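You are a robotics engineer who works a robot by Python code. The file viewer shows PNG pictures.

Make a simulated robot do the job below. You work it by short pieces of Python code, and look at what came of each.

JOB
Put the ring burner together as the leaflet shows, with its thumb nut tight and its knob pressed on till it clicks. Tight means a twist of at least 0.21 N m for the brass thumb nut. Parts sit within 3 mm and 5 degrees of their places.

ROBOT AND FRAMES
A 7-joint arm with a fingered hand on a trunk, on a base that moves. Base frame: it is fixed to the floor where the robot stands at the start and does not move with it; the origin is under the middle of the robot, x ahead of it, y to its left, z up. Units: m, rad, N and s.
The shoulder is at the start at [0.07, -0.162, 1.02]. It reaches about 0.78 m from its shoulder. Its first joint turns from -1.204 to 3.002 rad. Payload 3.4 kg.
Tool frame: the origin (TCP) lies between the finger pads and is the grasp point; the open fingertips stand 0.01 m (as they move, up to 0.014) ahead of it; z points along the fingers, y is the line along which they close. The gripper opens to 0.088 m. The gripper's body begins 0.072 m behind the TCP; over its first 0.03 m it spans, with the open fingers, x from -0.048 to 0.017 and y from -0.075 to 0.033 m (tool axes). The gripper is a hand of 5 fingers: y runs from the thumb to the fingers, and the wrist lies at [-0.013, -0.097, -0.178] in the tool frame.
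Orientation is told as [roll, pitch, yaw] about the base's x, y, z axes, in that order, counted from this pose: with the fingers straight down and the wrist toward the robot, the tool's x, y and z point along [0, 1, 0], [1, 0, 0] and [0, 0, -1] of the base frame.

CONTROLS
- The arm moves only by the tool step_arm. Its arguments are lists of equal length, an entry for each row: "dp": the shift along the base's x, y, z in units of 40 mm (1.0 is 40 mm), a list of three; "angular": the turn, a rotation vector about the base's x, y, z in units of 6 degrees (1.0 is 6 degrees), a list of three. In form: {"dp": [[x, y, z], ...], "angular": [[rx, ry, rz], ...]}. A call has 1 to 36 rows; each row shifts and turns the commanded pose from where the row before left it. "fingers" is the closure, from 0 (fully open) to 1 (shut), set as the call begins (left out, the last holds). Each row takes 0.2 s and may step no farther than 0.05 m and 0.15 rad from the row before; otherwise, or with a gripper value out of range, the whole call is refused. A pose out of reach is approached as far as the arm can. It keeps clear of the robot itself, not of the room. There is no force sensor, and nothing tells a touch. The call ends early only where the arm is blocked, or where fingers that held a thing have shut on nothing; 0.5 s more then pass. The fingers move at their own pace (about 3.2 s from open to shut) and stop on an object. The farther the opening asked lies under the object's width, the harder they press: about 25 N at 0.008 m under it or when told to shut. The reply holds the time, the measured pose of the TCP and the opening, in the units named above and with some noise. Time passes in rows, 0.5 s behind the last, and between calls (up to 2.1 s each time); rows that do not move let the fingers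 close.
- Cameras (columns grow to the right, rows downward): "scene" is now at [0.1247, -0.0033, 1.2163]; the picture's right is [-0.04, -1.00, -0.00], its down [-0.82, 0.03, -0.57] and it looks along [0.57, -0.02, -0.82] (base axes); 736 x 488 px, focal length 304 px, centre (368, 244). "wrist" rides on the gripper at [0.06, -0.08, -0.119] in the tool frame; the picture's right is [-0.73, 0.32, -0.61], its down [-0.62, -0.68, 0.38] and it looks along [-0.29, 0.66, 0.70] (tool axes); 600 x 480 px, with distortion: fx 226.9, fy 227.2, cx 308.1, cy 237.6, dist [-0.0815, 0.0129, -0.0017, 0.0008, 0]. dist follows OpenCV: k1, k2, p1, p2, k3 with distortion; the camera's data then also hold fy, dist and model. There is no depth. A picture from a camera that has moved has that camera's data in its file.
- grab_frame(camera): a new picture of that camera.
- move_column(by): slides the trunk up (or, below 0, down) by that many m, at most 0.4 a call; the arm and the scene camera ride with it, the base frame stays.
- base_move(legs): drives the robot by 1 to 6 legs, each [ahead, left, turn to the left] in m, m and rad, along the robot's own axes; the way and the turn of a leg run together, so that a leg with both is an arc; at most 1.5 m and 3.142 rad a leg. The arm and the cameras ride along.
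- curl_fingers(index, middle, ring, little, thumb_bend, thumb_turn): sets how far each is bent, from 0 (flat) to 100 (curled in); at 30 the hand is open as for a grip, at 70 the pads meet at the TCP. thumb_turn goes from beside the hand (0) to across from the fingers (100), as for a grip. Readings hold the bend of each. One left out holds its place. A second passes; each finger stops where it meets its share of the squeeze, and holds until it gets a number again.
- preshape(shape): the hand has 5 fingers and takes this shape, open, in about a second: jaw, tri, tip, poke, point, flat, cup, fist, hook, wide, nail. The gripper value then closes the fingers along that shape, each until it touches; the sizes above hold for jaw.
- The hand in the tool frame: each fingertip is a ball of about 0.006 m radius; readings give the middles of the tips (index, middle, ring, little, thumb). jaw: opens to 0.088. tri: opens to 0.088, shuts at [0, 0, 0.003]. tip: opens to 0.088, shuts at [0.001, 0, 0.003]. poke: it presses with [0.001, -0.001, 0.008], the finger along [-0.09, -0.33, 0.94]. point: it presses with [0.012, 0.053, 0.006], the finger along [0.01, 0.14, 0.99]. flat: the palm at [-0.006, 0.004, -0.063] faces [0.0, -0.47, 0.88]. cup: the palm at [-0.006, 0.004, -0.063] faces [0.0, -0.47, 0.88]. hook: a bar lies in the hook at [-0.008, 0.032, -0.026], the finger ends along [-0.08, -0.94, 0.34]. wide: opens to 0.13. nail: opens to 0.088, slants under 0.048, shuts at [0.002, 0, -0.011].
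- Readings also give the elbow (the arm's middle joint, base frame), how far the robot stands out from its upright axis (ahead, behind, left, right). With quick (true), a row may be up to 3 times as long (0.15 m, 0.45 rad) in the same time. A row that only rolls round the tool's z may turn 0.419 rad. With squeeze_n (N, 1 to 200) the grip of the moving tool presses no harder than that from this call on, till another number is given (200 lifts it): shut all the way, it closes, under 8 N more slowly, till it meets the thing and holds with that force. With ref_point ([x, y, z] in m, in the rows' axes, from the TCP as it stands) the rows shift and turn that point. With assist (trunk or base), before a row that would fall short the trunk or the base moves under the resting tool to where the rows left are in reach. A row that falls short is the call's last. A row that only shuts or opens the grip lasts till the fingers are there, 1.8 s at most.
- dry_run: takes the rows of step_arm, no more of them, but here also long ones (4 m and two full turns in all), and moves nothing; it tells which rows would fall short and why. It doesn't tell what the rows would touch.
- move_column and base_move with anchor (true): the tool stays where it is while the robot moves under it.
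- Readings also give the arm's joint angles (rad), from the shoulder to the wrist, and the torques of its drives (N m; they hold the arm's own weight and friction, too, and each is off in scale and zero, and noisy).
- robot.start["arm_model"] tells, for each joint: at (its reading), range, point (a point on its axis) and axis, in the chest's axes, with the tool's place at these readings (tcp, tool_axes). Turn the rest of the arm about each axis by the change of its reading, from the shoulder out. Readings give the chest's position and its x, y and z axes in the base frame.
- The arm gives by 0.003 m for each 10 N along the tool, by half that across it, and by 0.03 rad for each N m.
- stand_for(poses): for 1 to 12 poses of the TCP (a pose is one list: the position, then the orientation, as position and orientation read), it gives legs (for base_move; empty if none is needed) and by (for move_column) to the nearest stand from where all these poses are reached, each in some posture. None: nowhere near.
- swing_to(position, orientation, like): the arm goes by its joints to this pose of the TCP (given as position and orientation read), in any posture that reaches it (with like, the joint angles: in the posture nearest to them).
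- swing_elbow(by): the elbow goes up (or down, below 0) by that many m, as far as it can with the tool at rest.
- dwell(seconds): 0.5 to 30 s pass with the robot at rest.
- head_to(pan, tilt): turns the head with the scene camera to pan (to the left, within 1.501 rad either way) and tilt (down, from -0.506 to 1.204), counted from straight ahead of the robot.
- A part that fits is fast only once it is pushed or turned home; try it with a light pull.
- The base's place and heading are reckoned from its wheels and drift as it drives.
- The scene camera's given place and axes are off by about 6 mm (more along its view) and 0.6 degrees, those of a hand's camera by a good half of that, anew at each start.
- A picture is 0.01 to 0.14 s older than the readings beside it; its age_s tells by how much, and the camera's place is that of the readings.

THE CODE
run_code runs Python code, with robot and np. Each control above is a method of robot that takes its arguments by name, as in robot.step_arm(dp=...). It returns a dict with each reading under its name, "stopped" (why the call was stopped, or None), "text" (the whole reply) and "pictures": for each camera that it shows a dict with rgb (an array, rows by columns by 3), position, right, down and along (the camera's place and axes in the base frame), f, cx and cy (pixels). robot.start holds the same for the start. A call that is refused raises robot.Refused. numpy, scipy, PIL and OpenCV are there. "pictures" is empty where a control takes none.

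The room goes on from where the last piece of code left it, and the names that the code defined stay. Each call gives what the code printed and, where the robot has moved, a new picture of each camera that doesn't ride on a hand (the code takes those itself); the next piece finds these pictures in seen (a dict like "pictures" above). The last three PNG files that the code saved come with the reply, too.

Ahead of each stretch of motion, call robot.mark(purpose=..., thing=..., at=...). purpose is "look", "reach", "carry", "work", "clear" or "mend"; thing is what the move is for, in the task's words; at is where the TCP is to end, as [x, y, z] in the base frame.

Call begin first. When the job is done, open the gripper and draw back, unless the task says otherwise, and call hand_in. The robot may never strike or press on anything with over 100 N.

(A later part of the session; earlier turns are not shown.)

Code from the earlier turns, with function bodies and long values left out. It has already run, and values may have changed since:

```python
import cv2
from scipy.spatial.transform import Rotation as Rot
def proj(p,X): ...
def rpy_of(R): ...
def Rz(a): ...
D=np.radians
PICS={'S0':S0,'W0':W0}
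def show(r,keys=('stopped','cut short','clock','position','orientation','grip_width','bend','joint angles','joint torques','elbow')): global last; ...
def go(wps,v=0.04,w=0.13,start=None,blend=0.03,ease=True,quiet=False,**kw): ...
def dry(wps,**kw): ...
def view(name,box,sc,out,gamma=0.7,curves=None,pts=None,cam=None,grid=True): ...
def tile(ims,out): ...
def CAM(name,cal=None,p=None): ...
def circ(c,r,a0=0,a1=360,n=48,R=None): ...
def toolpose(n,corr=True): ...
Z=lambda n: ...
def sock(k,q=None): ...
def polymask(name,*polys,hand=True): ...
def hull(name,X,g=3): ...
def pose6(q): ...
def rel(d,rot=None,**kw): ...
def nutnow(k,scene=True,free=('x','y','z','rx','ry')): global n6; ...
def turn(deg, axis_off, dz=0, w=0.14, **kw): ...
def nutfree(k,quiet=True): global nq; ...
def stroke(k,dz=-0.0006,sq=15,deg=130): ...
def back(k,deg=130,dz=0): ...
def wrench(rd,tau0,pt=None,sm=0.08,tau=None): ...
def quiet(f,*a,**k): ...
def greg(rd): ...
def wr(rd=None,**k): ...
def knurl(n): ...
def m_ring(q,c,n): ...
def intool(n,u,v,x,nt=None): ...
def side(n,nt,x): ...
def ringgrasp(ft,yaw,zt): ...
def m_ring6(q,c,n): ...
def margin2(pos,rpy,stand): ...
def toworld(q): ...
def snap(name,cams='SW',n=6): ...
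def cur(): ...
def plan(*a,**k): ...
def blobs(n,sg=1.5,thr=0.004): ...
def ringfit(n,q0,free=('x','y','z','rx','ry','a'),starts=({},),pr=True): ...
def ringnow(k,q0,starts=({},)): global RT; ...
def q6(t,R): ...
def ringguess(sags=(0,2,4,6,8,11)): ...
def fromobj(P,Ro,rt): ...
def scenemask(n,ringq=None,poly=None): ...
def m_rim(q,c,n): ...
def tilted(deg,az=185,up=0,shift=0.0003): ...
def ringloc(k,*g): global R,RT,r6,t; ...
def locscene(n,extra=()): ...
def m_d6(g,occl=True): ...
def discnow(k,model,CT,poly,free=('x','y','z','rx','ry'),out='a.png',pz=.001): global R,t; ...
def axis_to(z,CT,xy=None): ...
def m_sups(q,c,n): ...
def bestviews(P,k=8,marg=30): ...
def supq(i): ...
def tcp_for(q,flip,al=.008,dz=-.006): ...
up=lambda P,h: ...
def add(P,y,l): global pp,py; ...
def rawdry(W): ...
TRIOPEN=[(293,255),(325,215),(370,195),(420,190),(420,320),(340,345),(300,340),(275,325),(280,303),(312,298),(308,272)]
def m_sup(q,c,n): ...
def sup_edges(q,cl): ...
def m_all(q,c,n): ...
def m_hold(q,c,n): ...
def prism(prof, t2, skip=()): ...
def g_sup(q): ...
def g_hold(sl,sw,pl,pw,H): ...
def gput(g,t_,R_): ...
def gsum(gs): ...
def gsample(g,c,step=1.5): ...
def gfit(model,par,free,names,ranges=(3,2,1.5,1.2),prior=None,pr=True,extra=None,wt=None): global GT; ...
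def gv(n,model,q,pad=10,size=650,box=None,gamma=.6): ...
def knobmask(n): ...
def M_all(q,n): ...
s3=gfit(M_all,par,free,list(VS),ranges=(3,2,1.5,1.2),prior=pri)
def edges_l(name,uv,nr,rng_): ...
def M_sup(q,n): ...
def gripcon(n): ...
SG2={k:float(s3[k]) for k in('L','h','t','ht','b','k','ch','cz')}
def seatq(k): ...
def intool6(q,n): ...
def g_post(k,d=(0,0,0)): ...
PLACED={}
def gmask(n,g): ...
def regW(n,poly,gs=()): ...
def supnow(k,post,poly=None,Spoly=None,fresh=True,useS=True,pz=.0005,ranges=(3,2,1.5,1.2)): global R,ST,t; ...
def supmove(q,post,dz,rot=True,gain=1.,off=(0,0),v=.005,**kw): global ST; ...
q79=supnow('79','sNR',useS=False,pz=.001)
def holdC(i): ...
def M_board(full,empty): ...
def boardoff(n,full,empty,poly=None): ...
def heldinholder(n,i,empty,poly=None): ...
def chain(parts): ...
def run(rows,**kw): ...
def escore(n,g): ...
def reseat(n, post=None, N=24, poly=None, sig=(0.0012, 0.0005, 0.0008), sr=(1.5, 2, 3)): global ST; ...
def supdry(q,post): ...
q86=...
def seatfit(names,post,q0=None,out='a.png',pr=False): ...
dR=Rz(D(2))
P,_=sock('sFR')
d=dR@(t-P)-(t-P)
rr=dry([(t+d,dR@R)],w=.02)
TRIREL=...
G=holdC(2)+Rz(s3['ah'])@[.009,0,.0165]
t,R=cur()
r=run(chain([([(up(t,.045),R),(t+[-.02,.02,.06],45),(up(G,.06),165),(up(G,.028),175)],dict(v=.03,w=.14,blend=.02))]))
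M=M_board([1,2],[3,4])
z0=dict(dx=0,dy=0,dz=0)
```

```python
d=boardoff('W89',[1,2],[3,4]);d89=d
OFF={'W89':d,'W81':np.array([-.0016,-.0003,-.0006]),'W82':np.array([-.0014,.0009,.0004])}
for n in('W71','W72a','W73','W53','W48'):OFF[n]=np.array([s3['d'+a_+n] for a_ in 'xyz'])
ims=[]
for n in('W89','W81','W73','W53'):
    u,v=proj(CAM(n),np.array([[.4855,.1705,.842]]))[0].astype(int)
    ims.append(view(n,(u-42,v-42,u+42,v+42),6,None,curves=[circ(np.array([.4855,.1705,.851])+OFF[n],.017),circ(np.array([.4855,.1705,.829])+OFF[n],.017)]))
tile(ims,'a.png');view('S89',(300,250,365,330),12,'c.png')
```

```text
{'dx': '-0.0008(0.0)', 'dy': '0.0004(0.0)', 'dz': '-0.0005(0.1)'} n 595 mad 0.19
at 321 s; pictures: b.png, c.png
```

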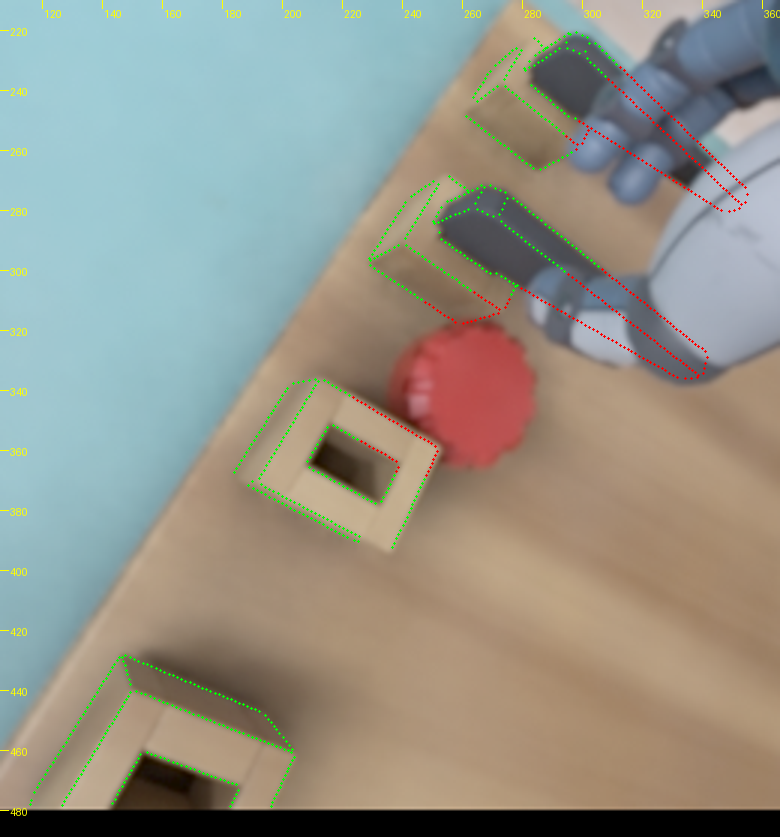

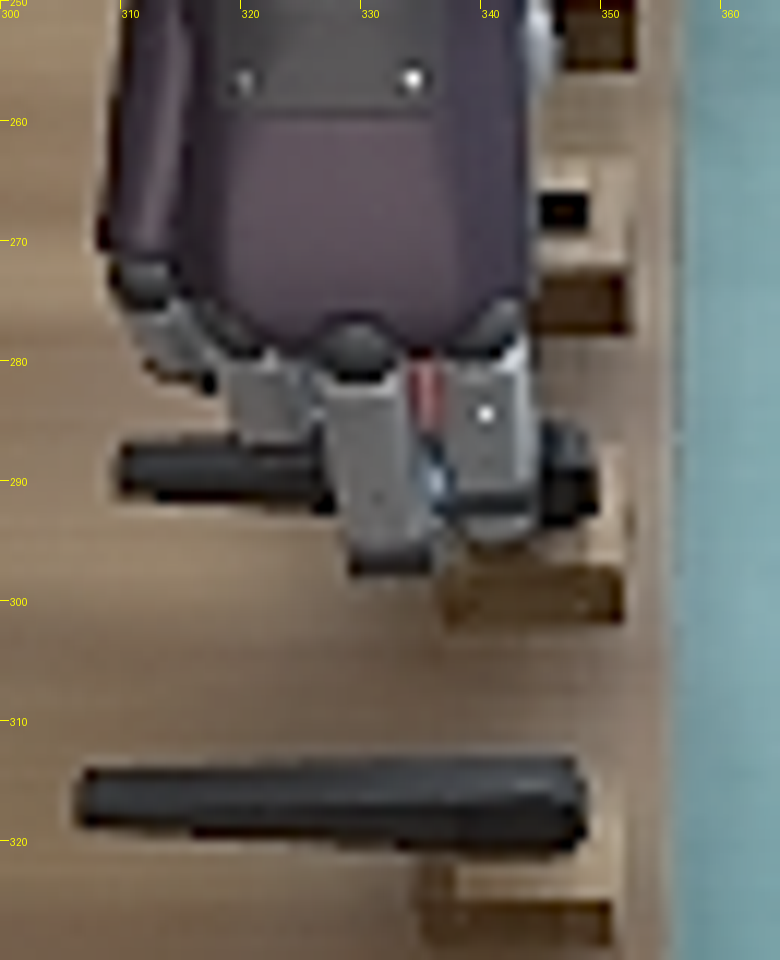

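```python
tile(ims[:2],'a.png');tile(ims[2:],'b.png')
```

```text
at 321 s; pictures: a.png, b.png
```

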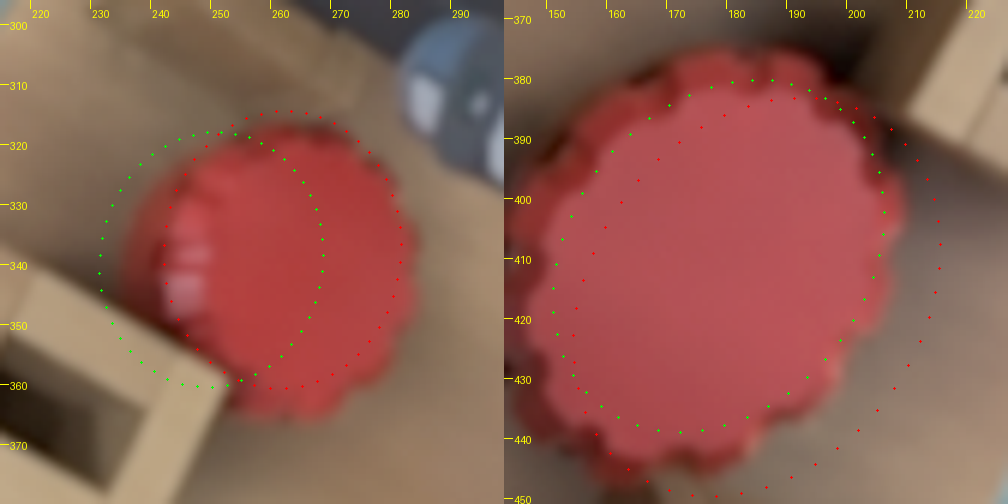

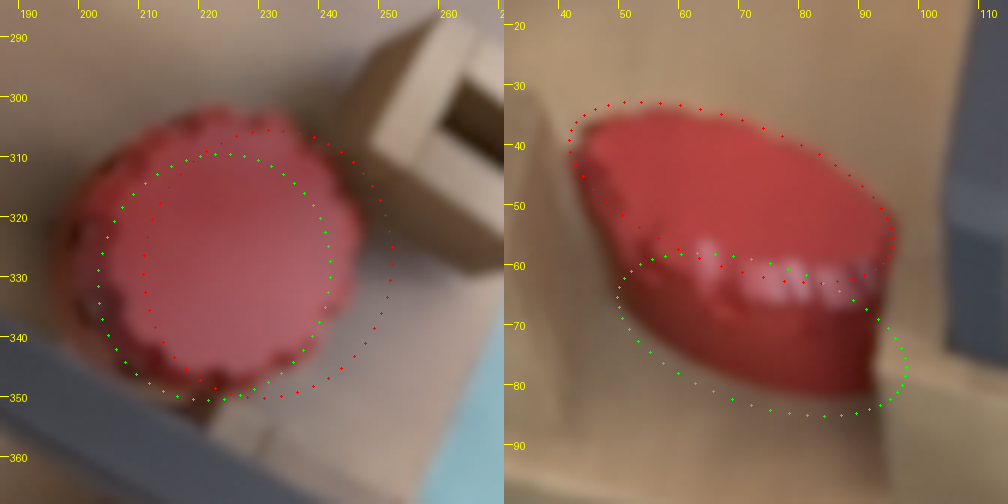

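```python
def knobmask(n): cv2.fillPoly(PICS[n]['mask'],[hull(n,np.concatenate([circ([.485,.175,z_],.0205) for z_ in(.8287,.851)]))],0)
t,R=toolpose('W89')
G=holdC(2)+d89+Rz(s3['ah'])@[.010,0,.0170]+R@[0,.0008,0];print(G,G-t)
r=rel(G-t,v=.012,fingers=0.78,quiet=True);F=wr()
snap('90a','W')
if F[2]>-3:
    r=robot.step_arm(**Z(1),fingers=1.0,squeeze_n=20);show(r,('stopped','grip_width','bend','fingertips','position'))
    snap('90');wr()
    tile([view('W90a',(220,230,370,370),6,None),view('W90',(220,230,370,370),6,None)],'a.png')
    ST=heldinholder('W90',2,[3,4])
```

```text
[0.4535 0.1651 0.8724] [-0.0013  0.0014 -0.028 ]
  position [0.4534, 0.1644, 0.8729]
  orientation [-0.004, 0.001, 3.051]
  grip_width 0.0176
  joint torques [12.75, 0.01, 3.52, 0.92, 0.36, -0.19, -0.04]
  joints allow a turn about the tool's z of [1.396, -1.745]
  hand exerts F [ 0.1  0.1 -0.1] M [-0.022 -0.039 -0.03 ] sd [0.54 0.51 0.83 0.08 0.08 0.05]
  position [0.4537, 0.1639, 0.8732]
  grip_width 0.0
  bend [66.0, 69.0, 98.0, 99.0, 70.0, 100.0]
  fingertips [[0.0062, 0.0068, 0.0055], [-0.0094, 0.0073, 0.0033], [-0.0212, -0.0059, -0.0511], [-0.03, -0.0073, -0.0561], [-0.0018, -0.0065, 0.0033]]
  joints allow a turn about the tool's z of [1.396, -1.745]
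  hand exerts F [0.2 1.5 0.2] M [0.006 0.012 0.018] sd [0.54 0.51 0.83 0.08 0.08 0.05]
{'x': '0.4530(0.2)', 'y': '0.1583(0.2)', 'z': '0.8818(0.3)', 'rx': '-0.0899(5.8)', 'ry': '0.0063(10.6)', 'a': '1.4772(3.3)', 'dx': '-0.0010(0.0)', 'dy': '0.0011(0.0)', 'dz': '0.0012(0.1)'} n 471 mad 0.21
(array([ 0.0068,  0.    , -0.0078]), array([[-0.9957, -0.0049, -0.092 ],
       [-0.0049,  1.    ,  0.0006],
       [ 0.092 ,  0.0011, -0.9958]]))
at 324 s; pictures: scene, a.png, c.png
```

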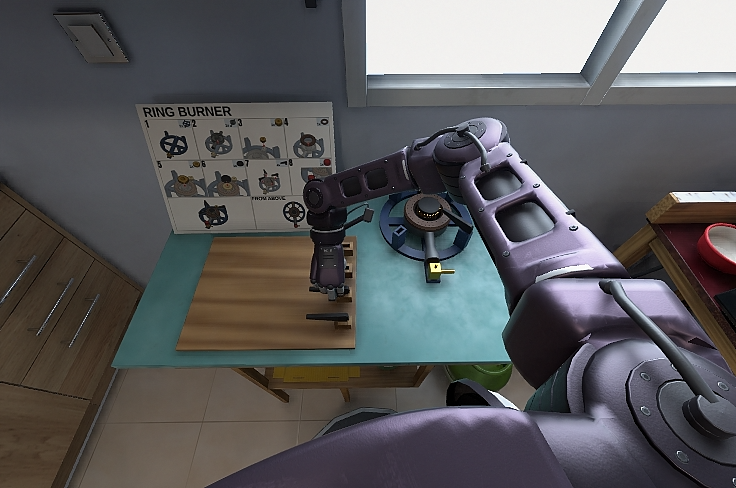

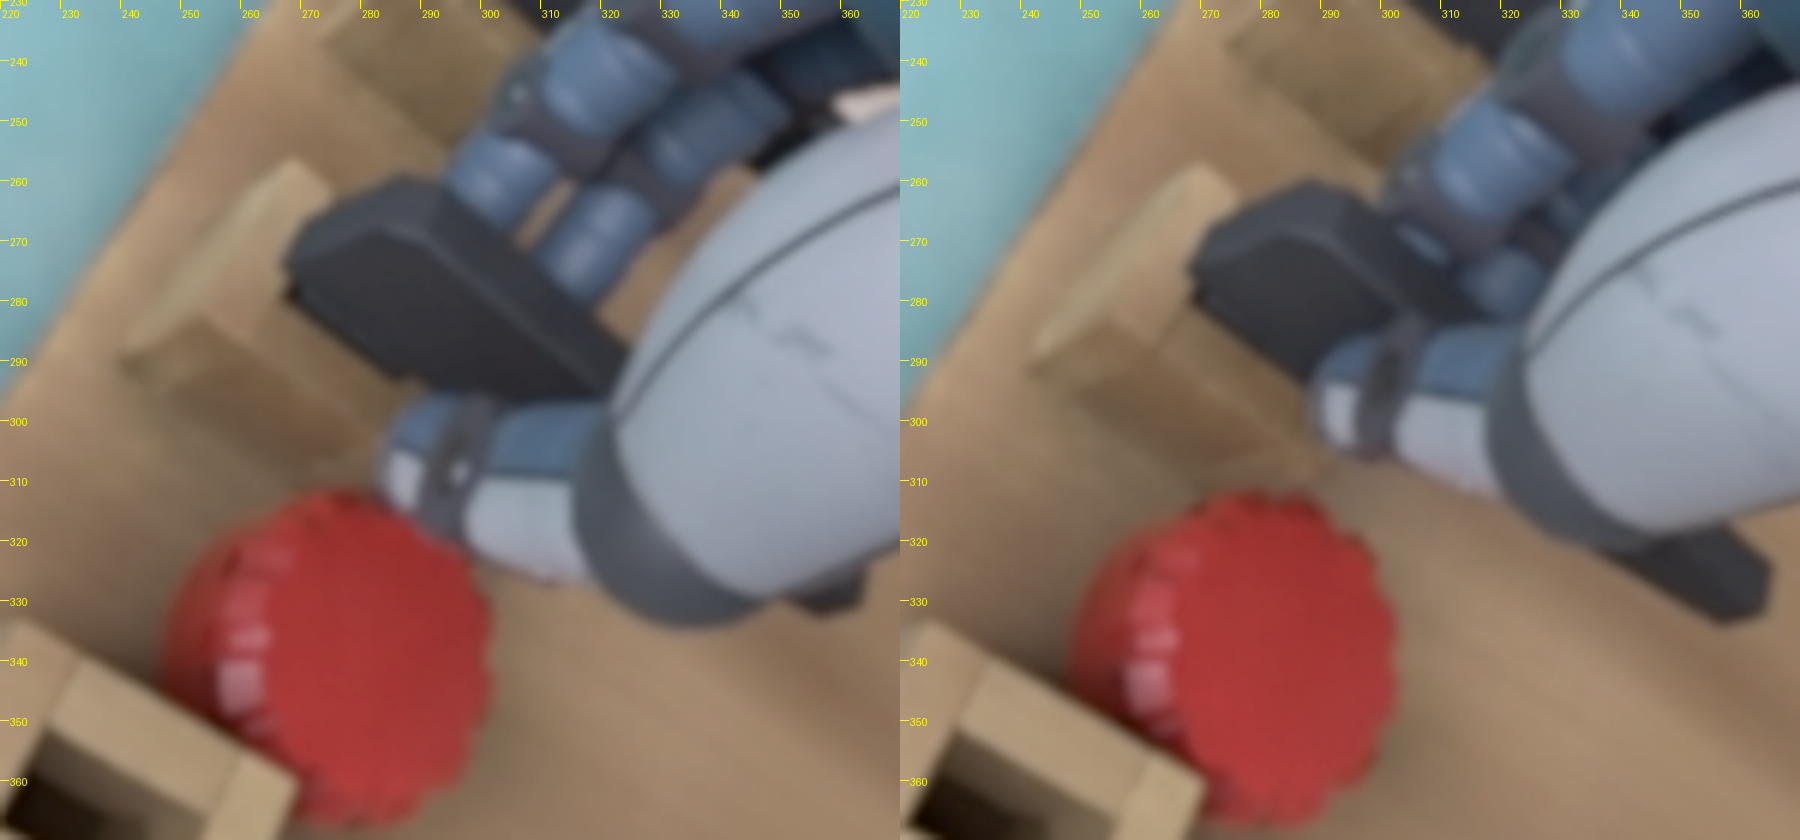

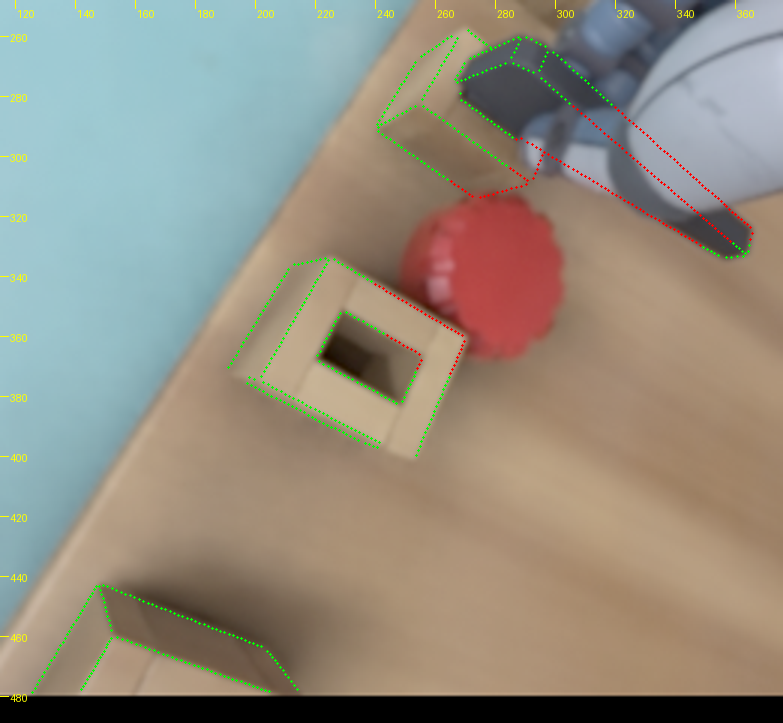

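```python
TRIF=[(286,296),(290,286),(300,282),(318,282),(298,266),(298,250),(325,222),(370,195),(420,190),(420,305),(372,315),(350,323.5),(334,324),(319,315),(298,310),(287,305)]
Ps,Rs_=pose6(seatq('sNL'));Pt,Rt=fromobj(Ps,Rs_,ST);print(Pt,np.degrees(rpy_of(Rt)))
robot.mark(purpose='carry',thing='pan support',at=Pt.tolist())
t,R=cur()
r=run(chain([([(up(t,.004),R)],dict(v=.004,ease=False)),([(up(t,.034),R)],dict(v=.0101,ease=False)),([(up(t,.06),R),(up(Pt,.05),Rt),(up(Pt,.031),Rt)],dict(v=.03,w=.14,blend=.02))]))
if r and not r['stopped']:
    snap('91');t,R=toolpose('W91');regW('W91',TRIF,[M_sup(dict(SG2,**q6(t+R@ST[0],R@ST[1])),0)]);ST0=ST;reseat('W91','sNL')
    q91=supnow('91','sNL',poly=TRIF,fresh=False,useS=False,pz=.0002,ranges=(1.5,1.2));print(ST)
    view('W91',(0,0,600,480),2,'b.png')
```

```text
[0.5853 0.0094 0.9044] [-5.2785 -0.0362 39.1161]
25 every row is in reach
  clock 329.7
  position [0.5838, 0.0074, 0.9346]
  orientation [-0.093, 0.002, 0.675]
  grip_width 0.0
  bend [67.0, 68.0, 100.0, 100.0, 70.0, 100.0]
  joint angles [1.539, 1.121, -2.014, 1.895, 0.869, -0.607, 0.689]
  joint torques [9.17, 0.62, 4.59, 1.2, -0.18, 0.52, -0.13]
  elbow [0.3634, -0.2363, 1.2318]
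  joints allow a turn about the tool's z of [2.443, -0.175]
[np.float64(0.56), np.float64(0.52), np.float64(0.52), np.float64(0.52), np.float64(0.52), np.float64(0.52), np.float64(0.52), np.float64(0.5)] grip shift [ 1.0065  0.0806 -0.2086]
{'x': '0.5788(0.2)', 'y': '0.0152(0.1)', 'z': '0.9420(0.2)', 'rx': '-0.0252(4.4)', 'ry': '0.0793(6.6)', 'a': '-0.7313(6.3)', 'px': '0.0002(0.1)', 'py': '0.0002(0.1)', 'sx': '0.0000(1.0)', 'sy': '0.0000(1.0)'} n 193 mad 0.19
corr [-0.0002  0.0015  0.0006  0.0004 -0.0008 -0.0008]
peg end in slot axes mm [-2.2668 -5.3221  7.2301] origin [-1.1206 -1.6515 30.397 ] rot deg [-4.294   2.0811  9.321 ] grip shift mm [ 0.0157  0.0156 -0.0247]
(array([ 0.0073, -0.0008, -0.0084]), array([[-0.9784,  0.1686, -0.1197],
       [ 0.1604,  0.9842,  0.0756],
       [ 0.1306,  0.0548, -0.9899]]))
at 330 s; pictures: scene, a.png, b.png
```

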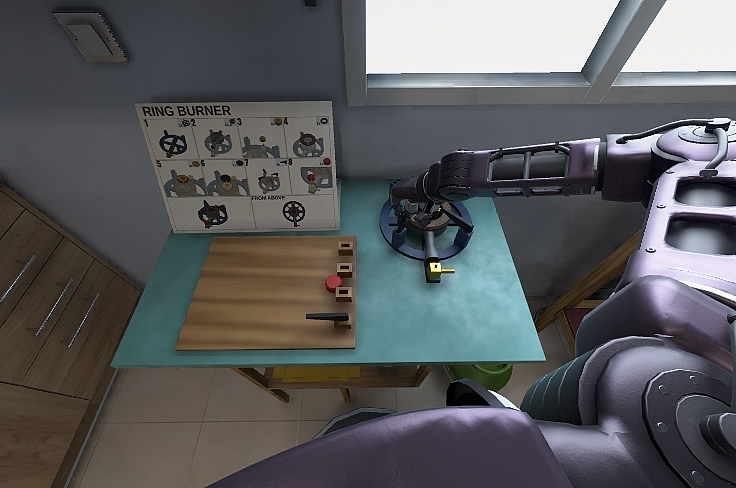

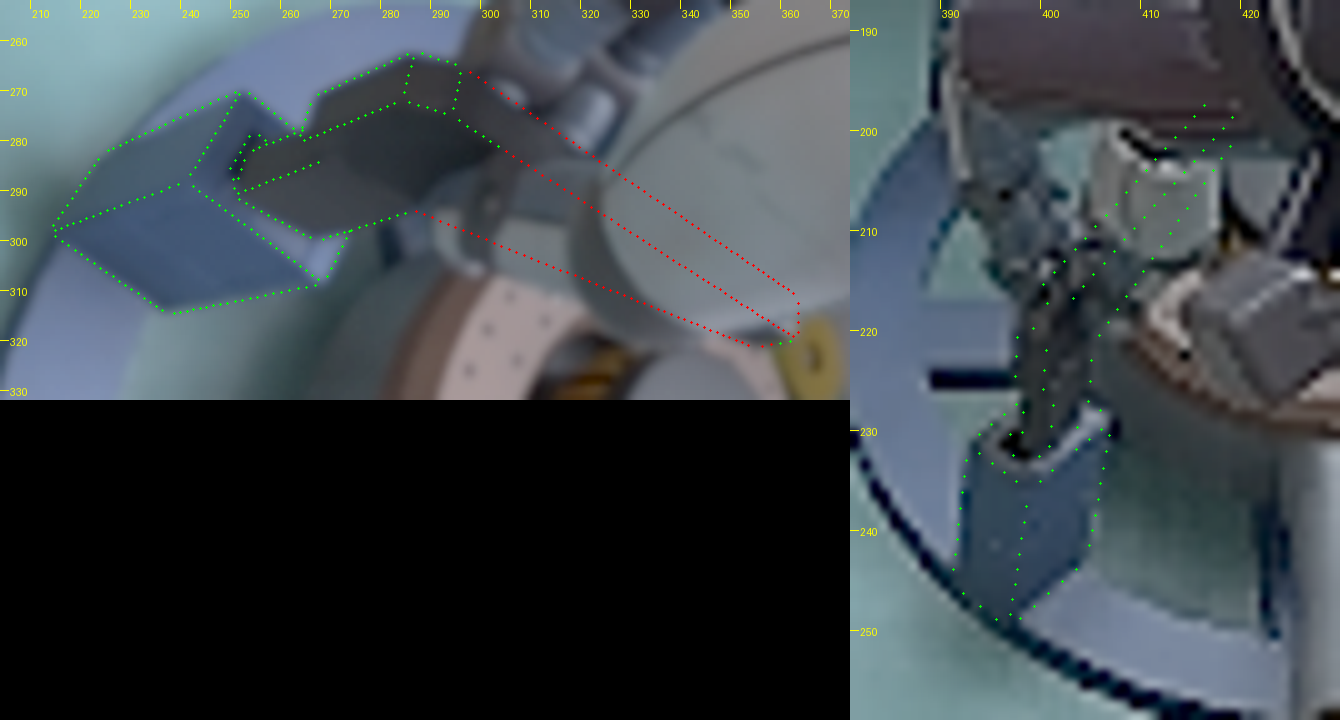

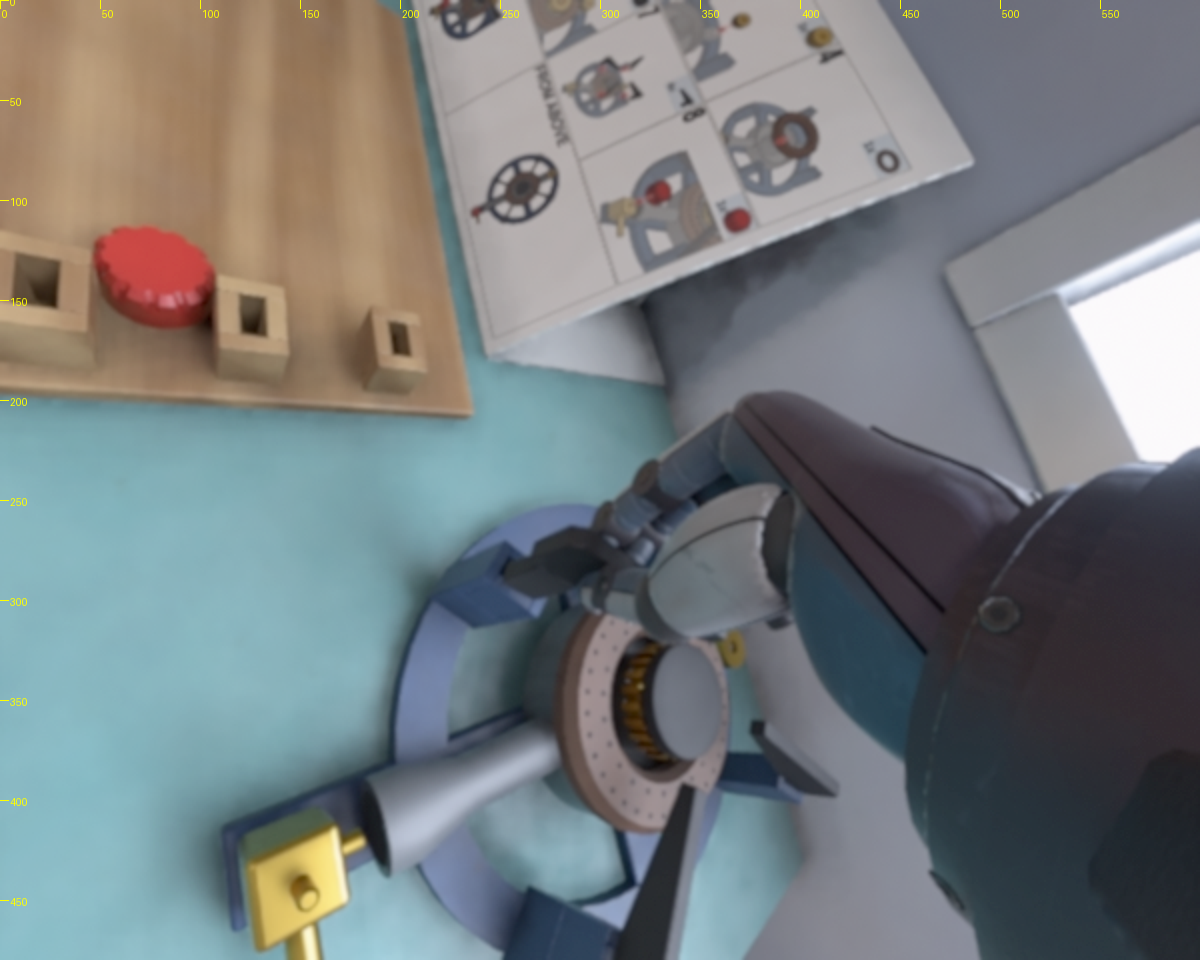

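```python
TRIF2=[(286,296),(290,286),(300,282),(320,282),(320,276),(301,263),(298,250),(325,222),(370,195),(420,190),(420,305),(372,314),(350,320),(334,322),(319,315),(298,310),(287,305)]
SP=[(385,190),(430,190),(430,226),(408,222),(406,214),(400,212),(396,217),(385,217)]
q91=supnow('91','sNL',poly=TRIF2,fresh=False,useS=True,Spoly=SP,pz=.0007,ranges=(2.5,2,1.5,1.2))
print(last['fingertips'])
tile([view('W91',(235,240,375,335),8,None,gamma=.5),view('S91',(385,203,420,253),15,None,gamma=.5)],'b.png')
```

```text
{'x': '0.5787(0.3)', 'y': '0.0152(0.1)', 'z': '0.9419(0.4)', 'rx': '-0.0250(4.0)', 'ry': '0.0764(5.1)', 'a': '-0.7339(3.3)', 'px': '0.0002(0.1)', 'py': '0.0002(0.1)', 'sx': '0.0003(0.4)', 'sy': '0.0003(0.3)'} n 275 mad 0.18
corr [-0.0002  0.0016  0.0006  0.0003 -0.0008 -0.0009]
peg end in slot axes mm [-2.239  -5.2574  7.1381] origin [-1.1711 -1.7003 30.3153] rot deg [-4.1674  1.9711  9.1696] grip shift mm [0.0348 0.0633 0.054 ]
[[0.008, 0.006, 0.0039], [-0.0062, 0.0088, 0.0028], [-0.0225, -0.0046, -0.0547], [-0.0315, -0.0049, -0.0587], [-0.0018, -0.0065, 0.0033]]
at 330 s; pictures: a.png, b.png
```

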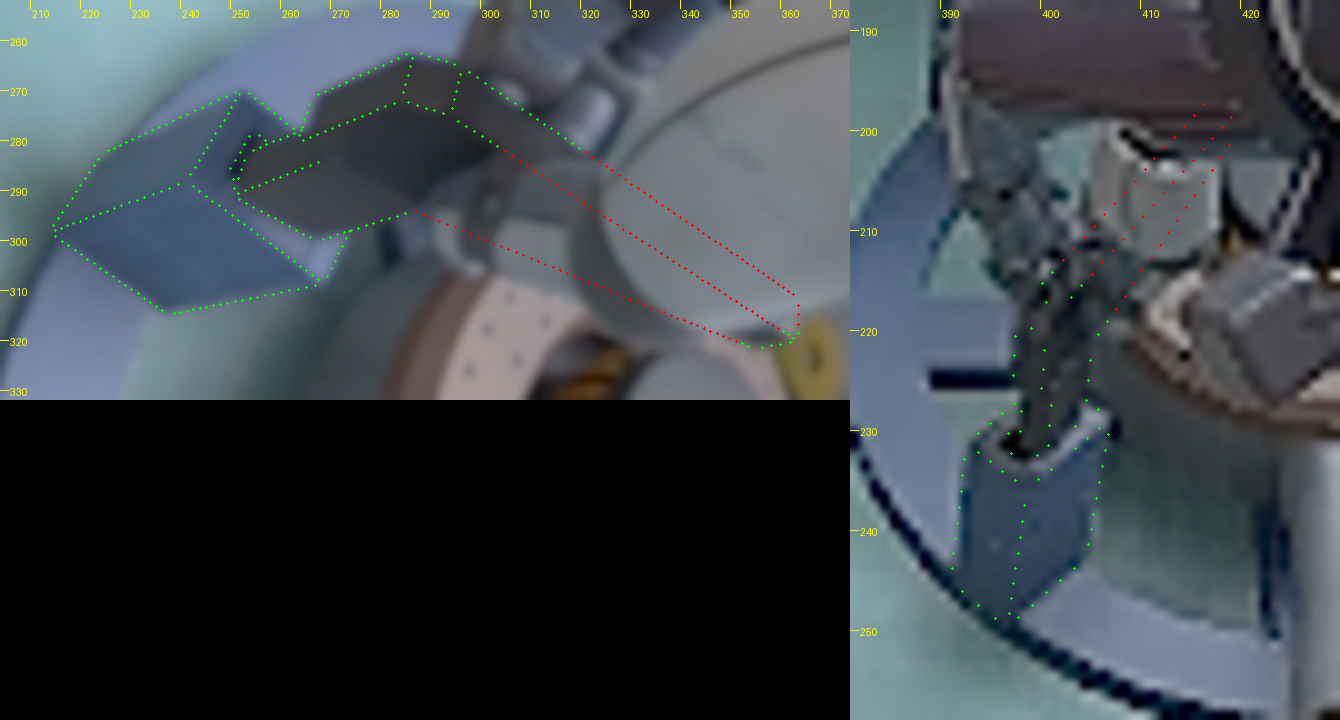

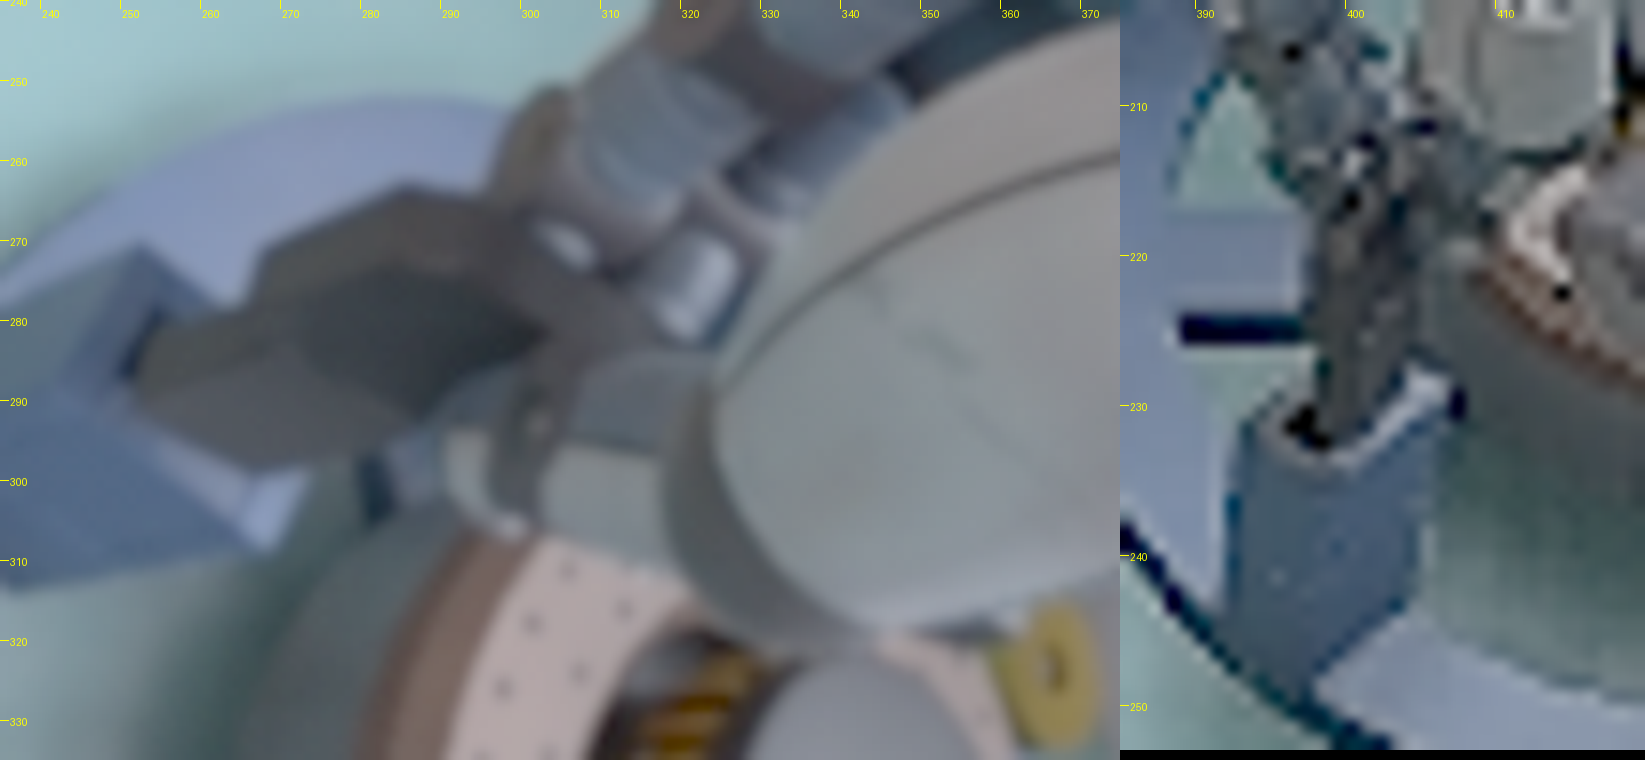

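```python
lastW='W91'
if supdry(q91,'sNL'):
    r=supmove(q91,'sNL',-.0045,v=.003,w=.06);print(last['joint angles'],last['fingertips']);q92=supnow('92','sNL',poly=TRIF2,useS=False,pz=.0003);wr()
```

```text
9 every row is in reach
fingertips at the last pose, as now bent (base frame): [[0.587, 0.016, 0.895], [0.597, 0.005, 0.898], [0.586, -0.011, 0.956], [0.589, -0.019, 0.961], [0.58, 0.002, 0.896]]
move [ 1.4701 -0.3601 -4.0386]
  position [0.5854, 0.0077, 0.9306]
  orientation [-0.12, -0.076, 0.517]
  grip_width 0.0
  joint torques [8.57, 1.47, 4.64, 0.96, -0.21, 0.35, -0.12]
  joints allow a turn about the tool's z of [2.094, -0.349]
[1.41, 1.136, -1.904, 1.969, 0.553, -0.731, 1.033] [[0.008, 0.006, 0.0039], [-0.0047, 0.0079, 0.0029], [-0.0225, -0.0046, -0.0547], [-0.0315, -0.0049, -0.0587], [0.0002, -0.0078, 0.003]]
{'x': '0.5799(0.2)', 'y': '0.0169(0.1)', 'z': '0.9372(0.3)', 'rx': '0.0056(4.9)', 'ry': '0.0009(5.5)', 'a': '-0.8932(3.6)', 'px': '0.0001(0.1)', 'py': '-0.0000(0.1)', 'sx': '0.0000(1.0)', 'sy': '0.0000(1.0)'} n 218 mad 0.18
corr [-0.0016  0.0001 -0.001  -0.0002  0.0001  0.0002]
peg end in slot axes mm [-1.7477  0.6242  2.2848] origin [-1.8107  0.4886 25.6057] rot deg [ 0.162   0.2829 -0.0069] grip shift mm [ 0.8503 -0.2142  0.3124]
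  hand exerts F [ 0.9 -0.  -0.1] M [0.029 0.03  0.125] sd [0.97 0.74 1.25 0.08 0.08 0.06]
at 331 s; pictures: scene, a.png
```

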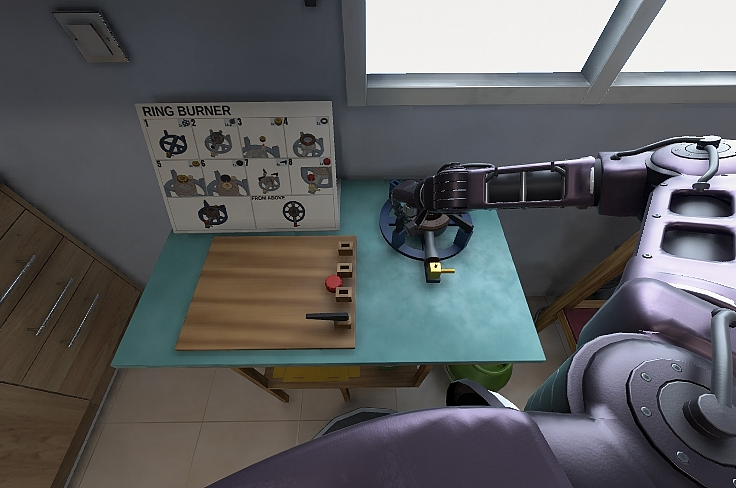

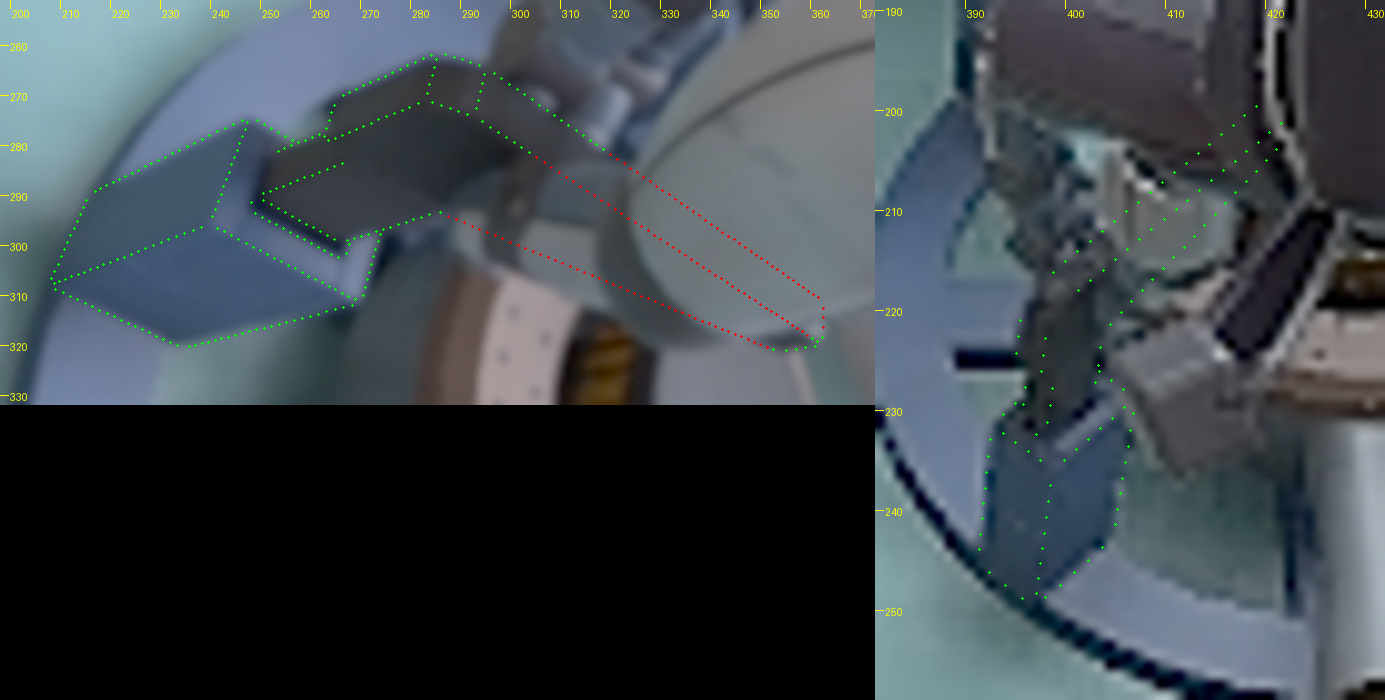

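```python
def pegerr(q,post):
    tq,Rq=pose6(q);Ps,Rs_=pose6(seatq(post));Ps=Ps+[q['px'],q['py'],0]
    return 1e3*(Rs_.T@(tq+Rq@[q['pc'],0,-q['pb']]-Ps)+[0,0,q['h']]),np.degrees(Rot.from_matrix(Rs_.T@Rq).as_rotvec())
def centred(q,post):
    e,a=pegerr(q,post);return abs(e[0])<.8 and abs(e[1])<.55 and abs(a[2])<1.6
r=supmove(q92,'sNL',-.0005,rot=False,v=.003);q93=supnow('93','sNL',poly=TRIF2,useS=False,pz=.0003);F=wr()
if centred(q93,'sNL'):
    r=supmove(q93,'sNL',-.007,rot=False,v=.003);q94=supnow('94','sNL',poly=TRIF2,useS=False);F=wr()
```

```text
move [ 0.6096 -1.7529 -0.5   ]
  position [0.5859, 0.0053, 0.9301]
  orientation [-0.118, -0.076, 0.518]
  grip_width 0.0
  joint torques [9.1, 1.33, 4.31, 0.99, -0.19, 0.36, -0.12]
  joints allow a turn about the tool's z of [2.094, -0.349]
{'x': '0.5806(0.2)', 'y': '0.0168(0.1)', 'z': '0.9358(0.3)', 'rx': '0.0125(4.6)', 'ry': '-0.0155(4.6)', 'a': '-0.9784(5.4)', 'px': '0.0000(0.1)', 'py': '0.0000(0.1)', 'sx': '0.0000(1.0)', 'sy': '0.0000(1.0)'} n 212 mad 0.19
corr [-0.0007 -0.0003 -0.0009 -0.0011  0.0002  0.0018]
peg end in slot axes mm [-0.9171  1.9493  0.9545] origin [-1.2136  1.0176 24.2657] rot deg [ 1.1419  0.0516 -4.8865] grip shift mm [0.9238 0.0173 0.4055]
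  hand exerts F [ 0.8  0.1 -0.4] M [0.03  0.028 0.128] sd [0.98 0.74 1.26 0.08 0.08 0.06]
at 332 s; pictures: scene, a.png
```

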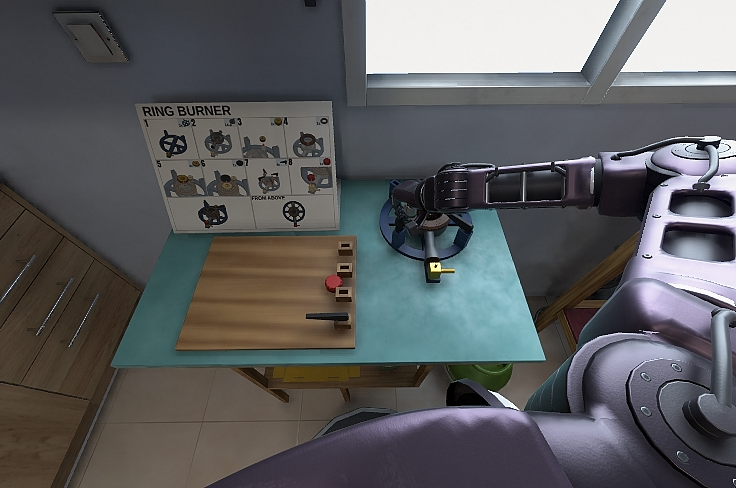

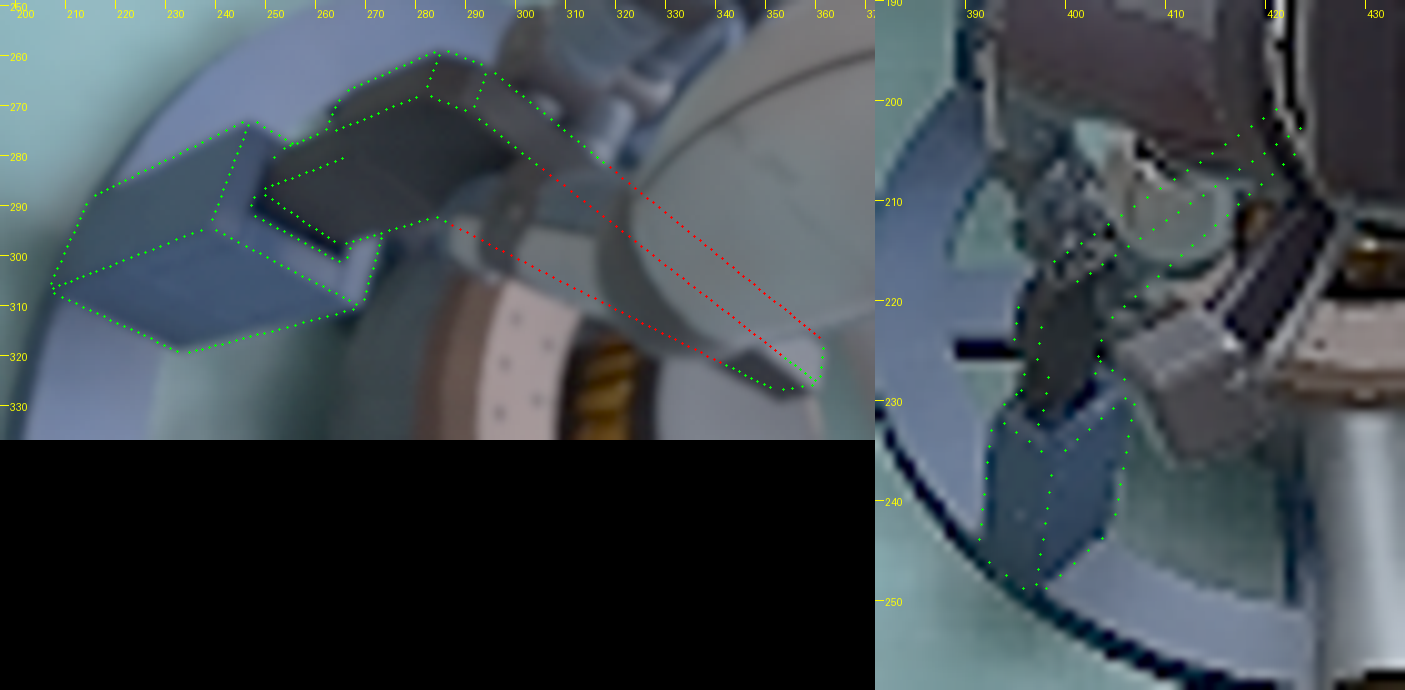

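```python
print(last['bend'],last['fingertips'])
r=supmove(q93,'sNL',.0003,v=.003,w=.06);print(last['bend'],last['fingertips']);q94=supnow('94','sNL',poly=TRIF2,useS=False,pz=.0004);F=wr()
if centred(q94,'sNL'):
    r=supmove(q94,'sNL',-.006,rot=False,v=.004);q95=supnow('95','sNL',poly=TRIF2,useS=False);F=wr()
```

```text
[67.0, 69.0, 100.0, 100.0, 70.0, 100.0] [[0.008, 0.006, 0.0039], [-0.0034, 0.0071, 0.0034], [-0.0225, -0.0046, -0.0547], [-0.0315, -0.0049, -0.0587], [0.0016, -0.0081, 0.0022]]
move [ 0.3858 -0.9243  0.3281]
  position [0.5867, 0.0048, 0.9307]
  orientation [-0.125, -0.055, 0.603]
  grip_width 0.0
  joint torques [9.02, 1.23, 4.86, 1.29, -0.25, 0.36, -0.05]
  joints allow a turn about the tool's z of [0.873, -0.349]
[66.0, 70.0, 100.0, 100.0, 70.0, 100.0] [[0.0083, 0.0071, 0.0052], [-0.0094, 0.0068, 0.0026], [-0.0225, -0.0046, -0.0547], [-0.0315, -0.0049, -0.0587], [0.0007, -0.0079, 0.0029]]
{'x': '0.5812(0.3)', 'y': '0.0165(0.1)', 'z': '0.9362(0.3)', 'rx': '-0.0196(5.2)', 'ry': '-0.0240(6.2)', 'a': '-0.8933(4.8)', 'px': '0.0000(0.1)', 'py': '0.0000(0.1)', 'sx': '0.0000(1.0)', 'sy': '0.0000(1.0)'} n 225 mad 0.23
corr [ 0.0001 -0.0008 -0.0002 -0.0013  0.0002 -0.0002]
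peg end in slot axes mm [1.1181 1.5553 1.3536] origin [-0.6386  1.2495 24.6416] rot deg [ 0.3658 -1.7392 -0.0304] grip shift mm [ 0.4624 -0.8187 -0.1617]
  hand exerts F [-0.1 -0.3  1.8] M [ 0.001 -0.02   0.012] sd [0.99 0.76 1.3  0.08 0.08 0.06]
at 333 s; pictures: scene, a.png
```

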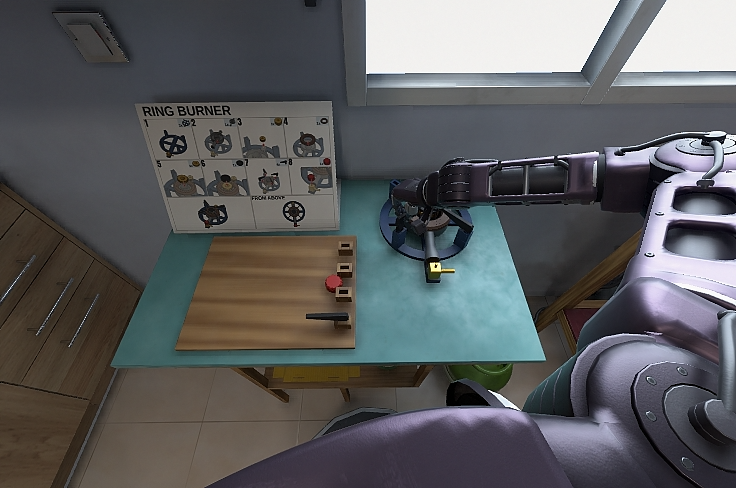

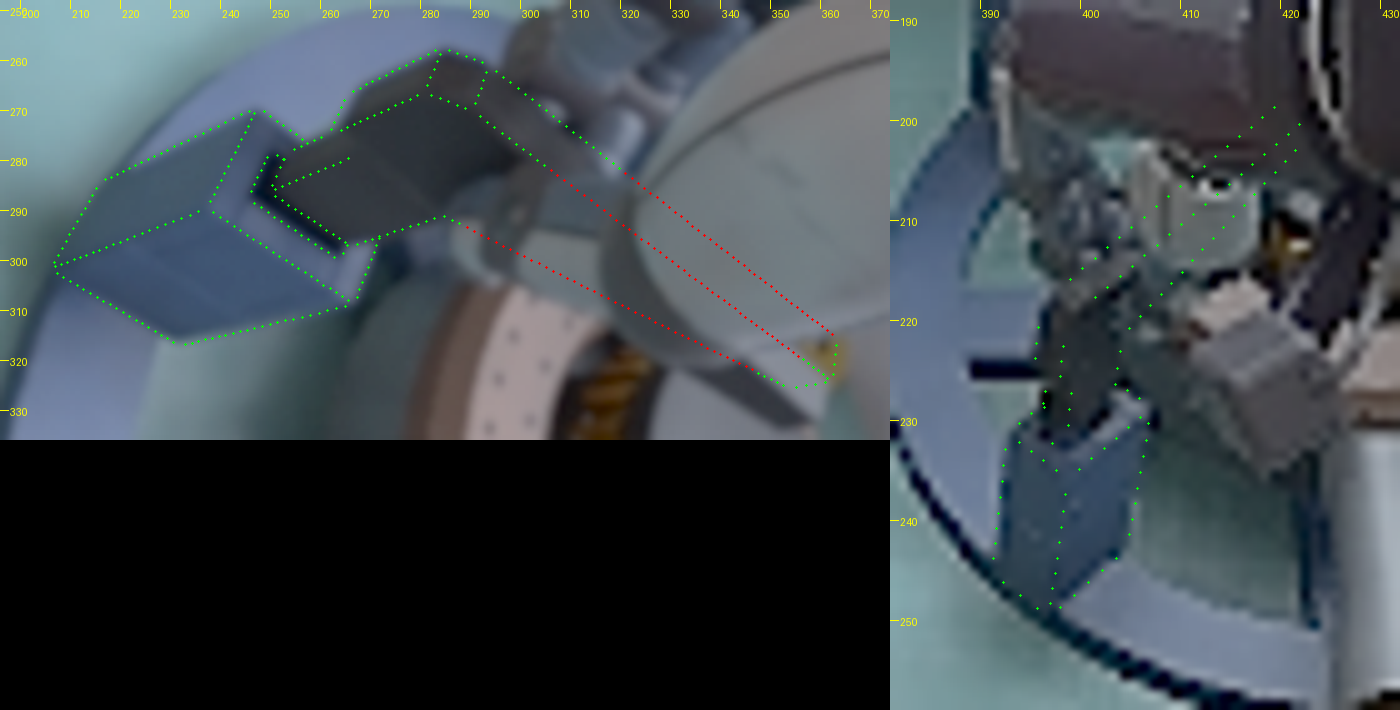

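```python
ST=intool6(q94,'W94');reseat('W94','sNL',sig=(.0007,.0005,.0003));q94=supnow('94','sNL',poly=TRIF2,fresh=False,useS=False,pz=.0002,ranges=(1.5,1.2))
r=supmove(q94,'sNL',.0003,v=.003,w=.06,squeeze_n=11);print(last['bend'],last['fingertips'])
def supnow2(k,post,poly,N=10):
    snap(k);n='W'+k;t,R=toolpose(n);regW(n,poly,[M_sup(dict(SG2,**q6(t+R@ST[0],R@ST[1])),0)]);reseat(n,post,N=N,sig=(.0007,.0005,.0003),sr=(1,1,3))
    return supnow(k,post,poly=poly,fresh=False,useS=False,pz=.0001,ranges=(1.5,1.2))
q95=supnow2('95','sNL',TRIF2);F=wr()
if centred(q95,'sNL'):
    r=supmove(q95,'sNL',-.006,rot=False,v=.004);q96=supnow2('96','sNL',TRIF2);F=wr()
```

```text
[np.float64(0.61), np.float64(0.61), np.float64(0.61), np.float64(0.54), np.float64(0.54), np.float64(0.51), np.float64(0.51), np.float64(0.51)] grip shift [-0.4043  1.2182  0.1401]
{'x': '0.5812(0.2)', 'y': '0.0158(0.1)', 'z': '0.9362(0.2)', 'rx': '0.0005(3.7)', 'ry': '-0.0234(3.9)', 'a': '-0.9887(2.9)', 'px': '0.0000(0.1)', 'py': '0.0000(0.1)', 'sx': '0.0000(1.0)', 'sy': '0.0000(1.0)'} n 261 mad 0.18
corr [ 0.0001 -0.0009 -0.0003 -0.0002 -0.0003 -0.0008]
peg end in slot axes mm [0.9301 1.7124 1.3768] origin [-0.0535  0.851  24.6802] rot deg [ 1.1009 -0.7662 -5.4795] grip shift mm [ 0.0225  0.0403 -0.0338]
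move [-0.1918  0.2632  0.1799]
  position [0.5872, 0.0045, 0.9304]
  orientation [-0.111, -0.036, 0.694]
  grip_width 0.0
  joint torques [9.15, 0.26, 4.68, 1.19, -0.13, 0.44, -0.09]
  joints allow a turn about the tool's z of [2.443, -0.175]
[66.0, 68.0, 100.0, 100.0, 70.0, 100.0] [[0.0088, 0.0065, 0.0035], [-0.0086, 0.0082, 0.0028], [-0.0225, -0.0046, -0.0547], [-0.0315, -0.0049, -0.0587], [0.0007, -0.0079, 0.0029]]
[np.float64(0.54), np.float64(0.54), np.float64(0.54), np.float64(0.54), np.float64(0.54), np.float64(0.54), np.float64(0.54), np.float64(0.5)] grip shift [ 0.0623 -0.1038 -0.006 ]
{'x': '0.5800(0.1)', 'y': '0.0139(0.1)', 'z': '0.9374(0.1)', 'rx': '0.0234(3.4)', 'ry': '0.0661(3.9)', 'a': '-0.8079(2.9)', 'px': '-0.0000(0.1)', 'py': '0.0001(0.1)', 'sx': '0.0000(1.0)', 'sy': '0.0000(1.0)'} n 223 mad 0.19
corr [-0.0015 -0.0009 -0.0005  0.0017  0.0004 -0.0007]
peg end in slot axes mm [-1.8048 -3.0104  2.6339] origin [ 0.7603 -1.2693 25.8548] rot deg [-1.9642  3.5078  4.8332] grip shift mm [ 0.0042 -0.0022  0.0007]
  hand exerts F [-0.1 -0.1  1.1] M [-0.012 -0.008  0.055] sd [1.   0.81 1.37 0.08 0.08 0.06]
at 334 s; pictures: scene, a.png
```

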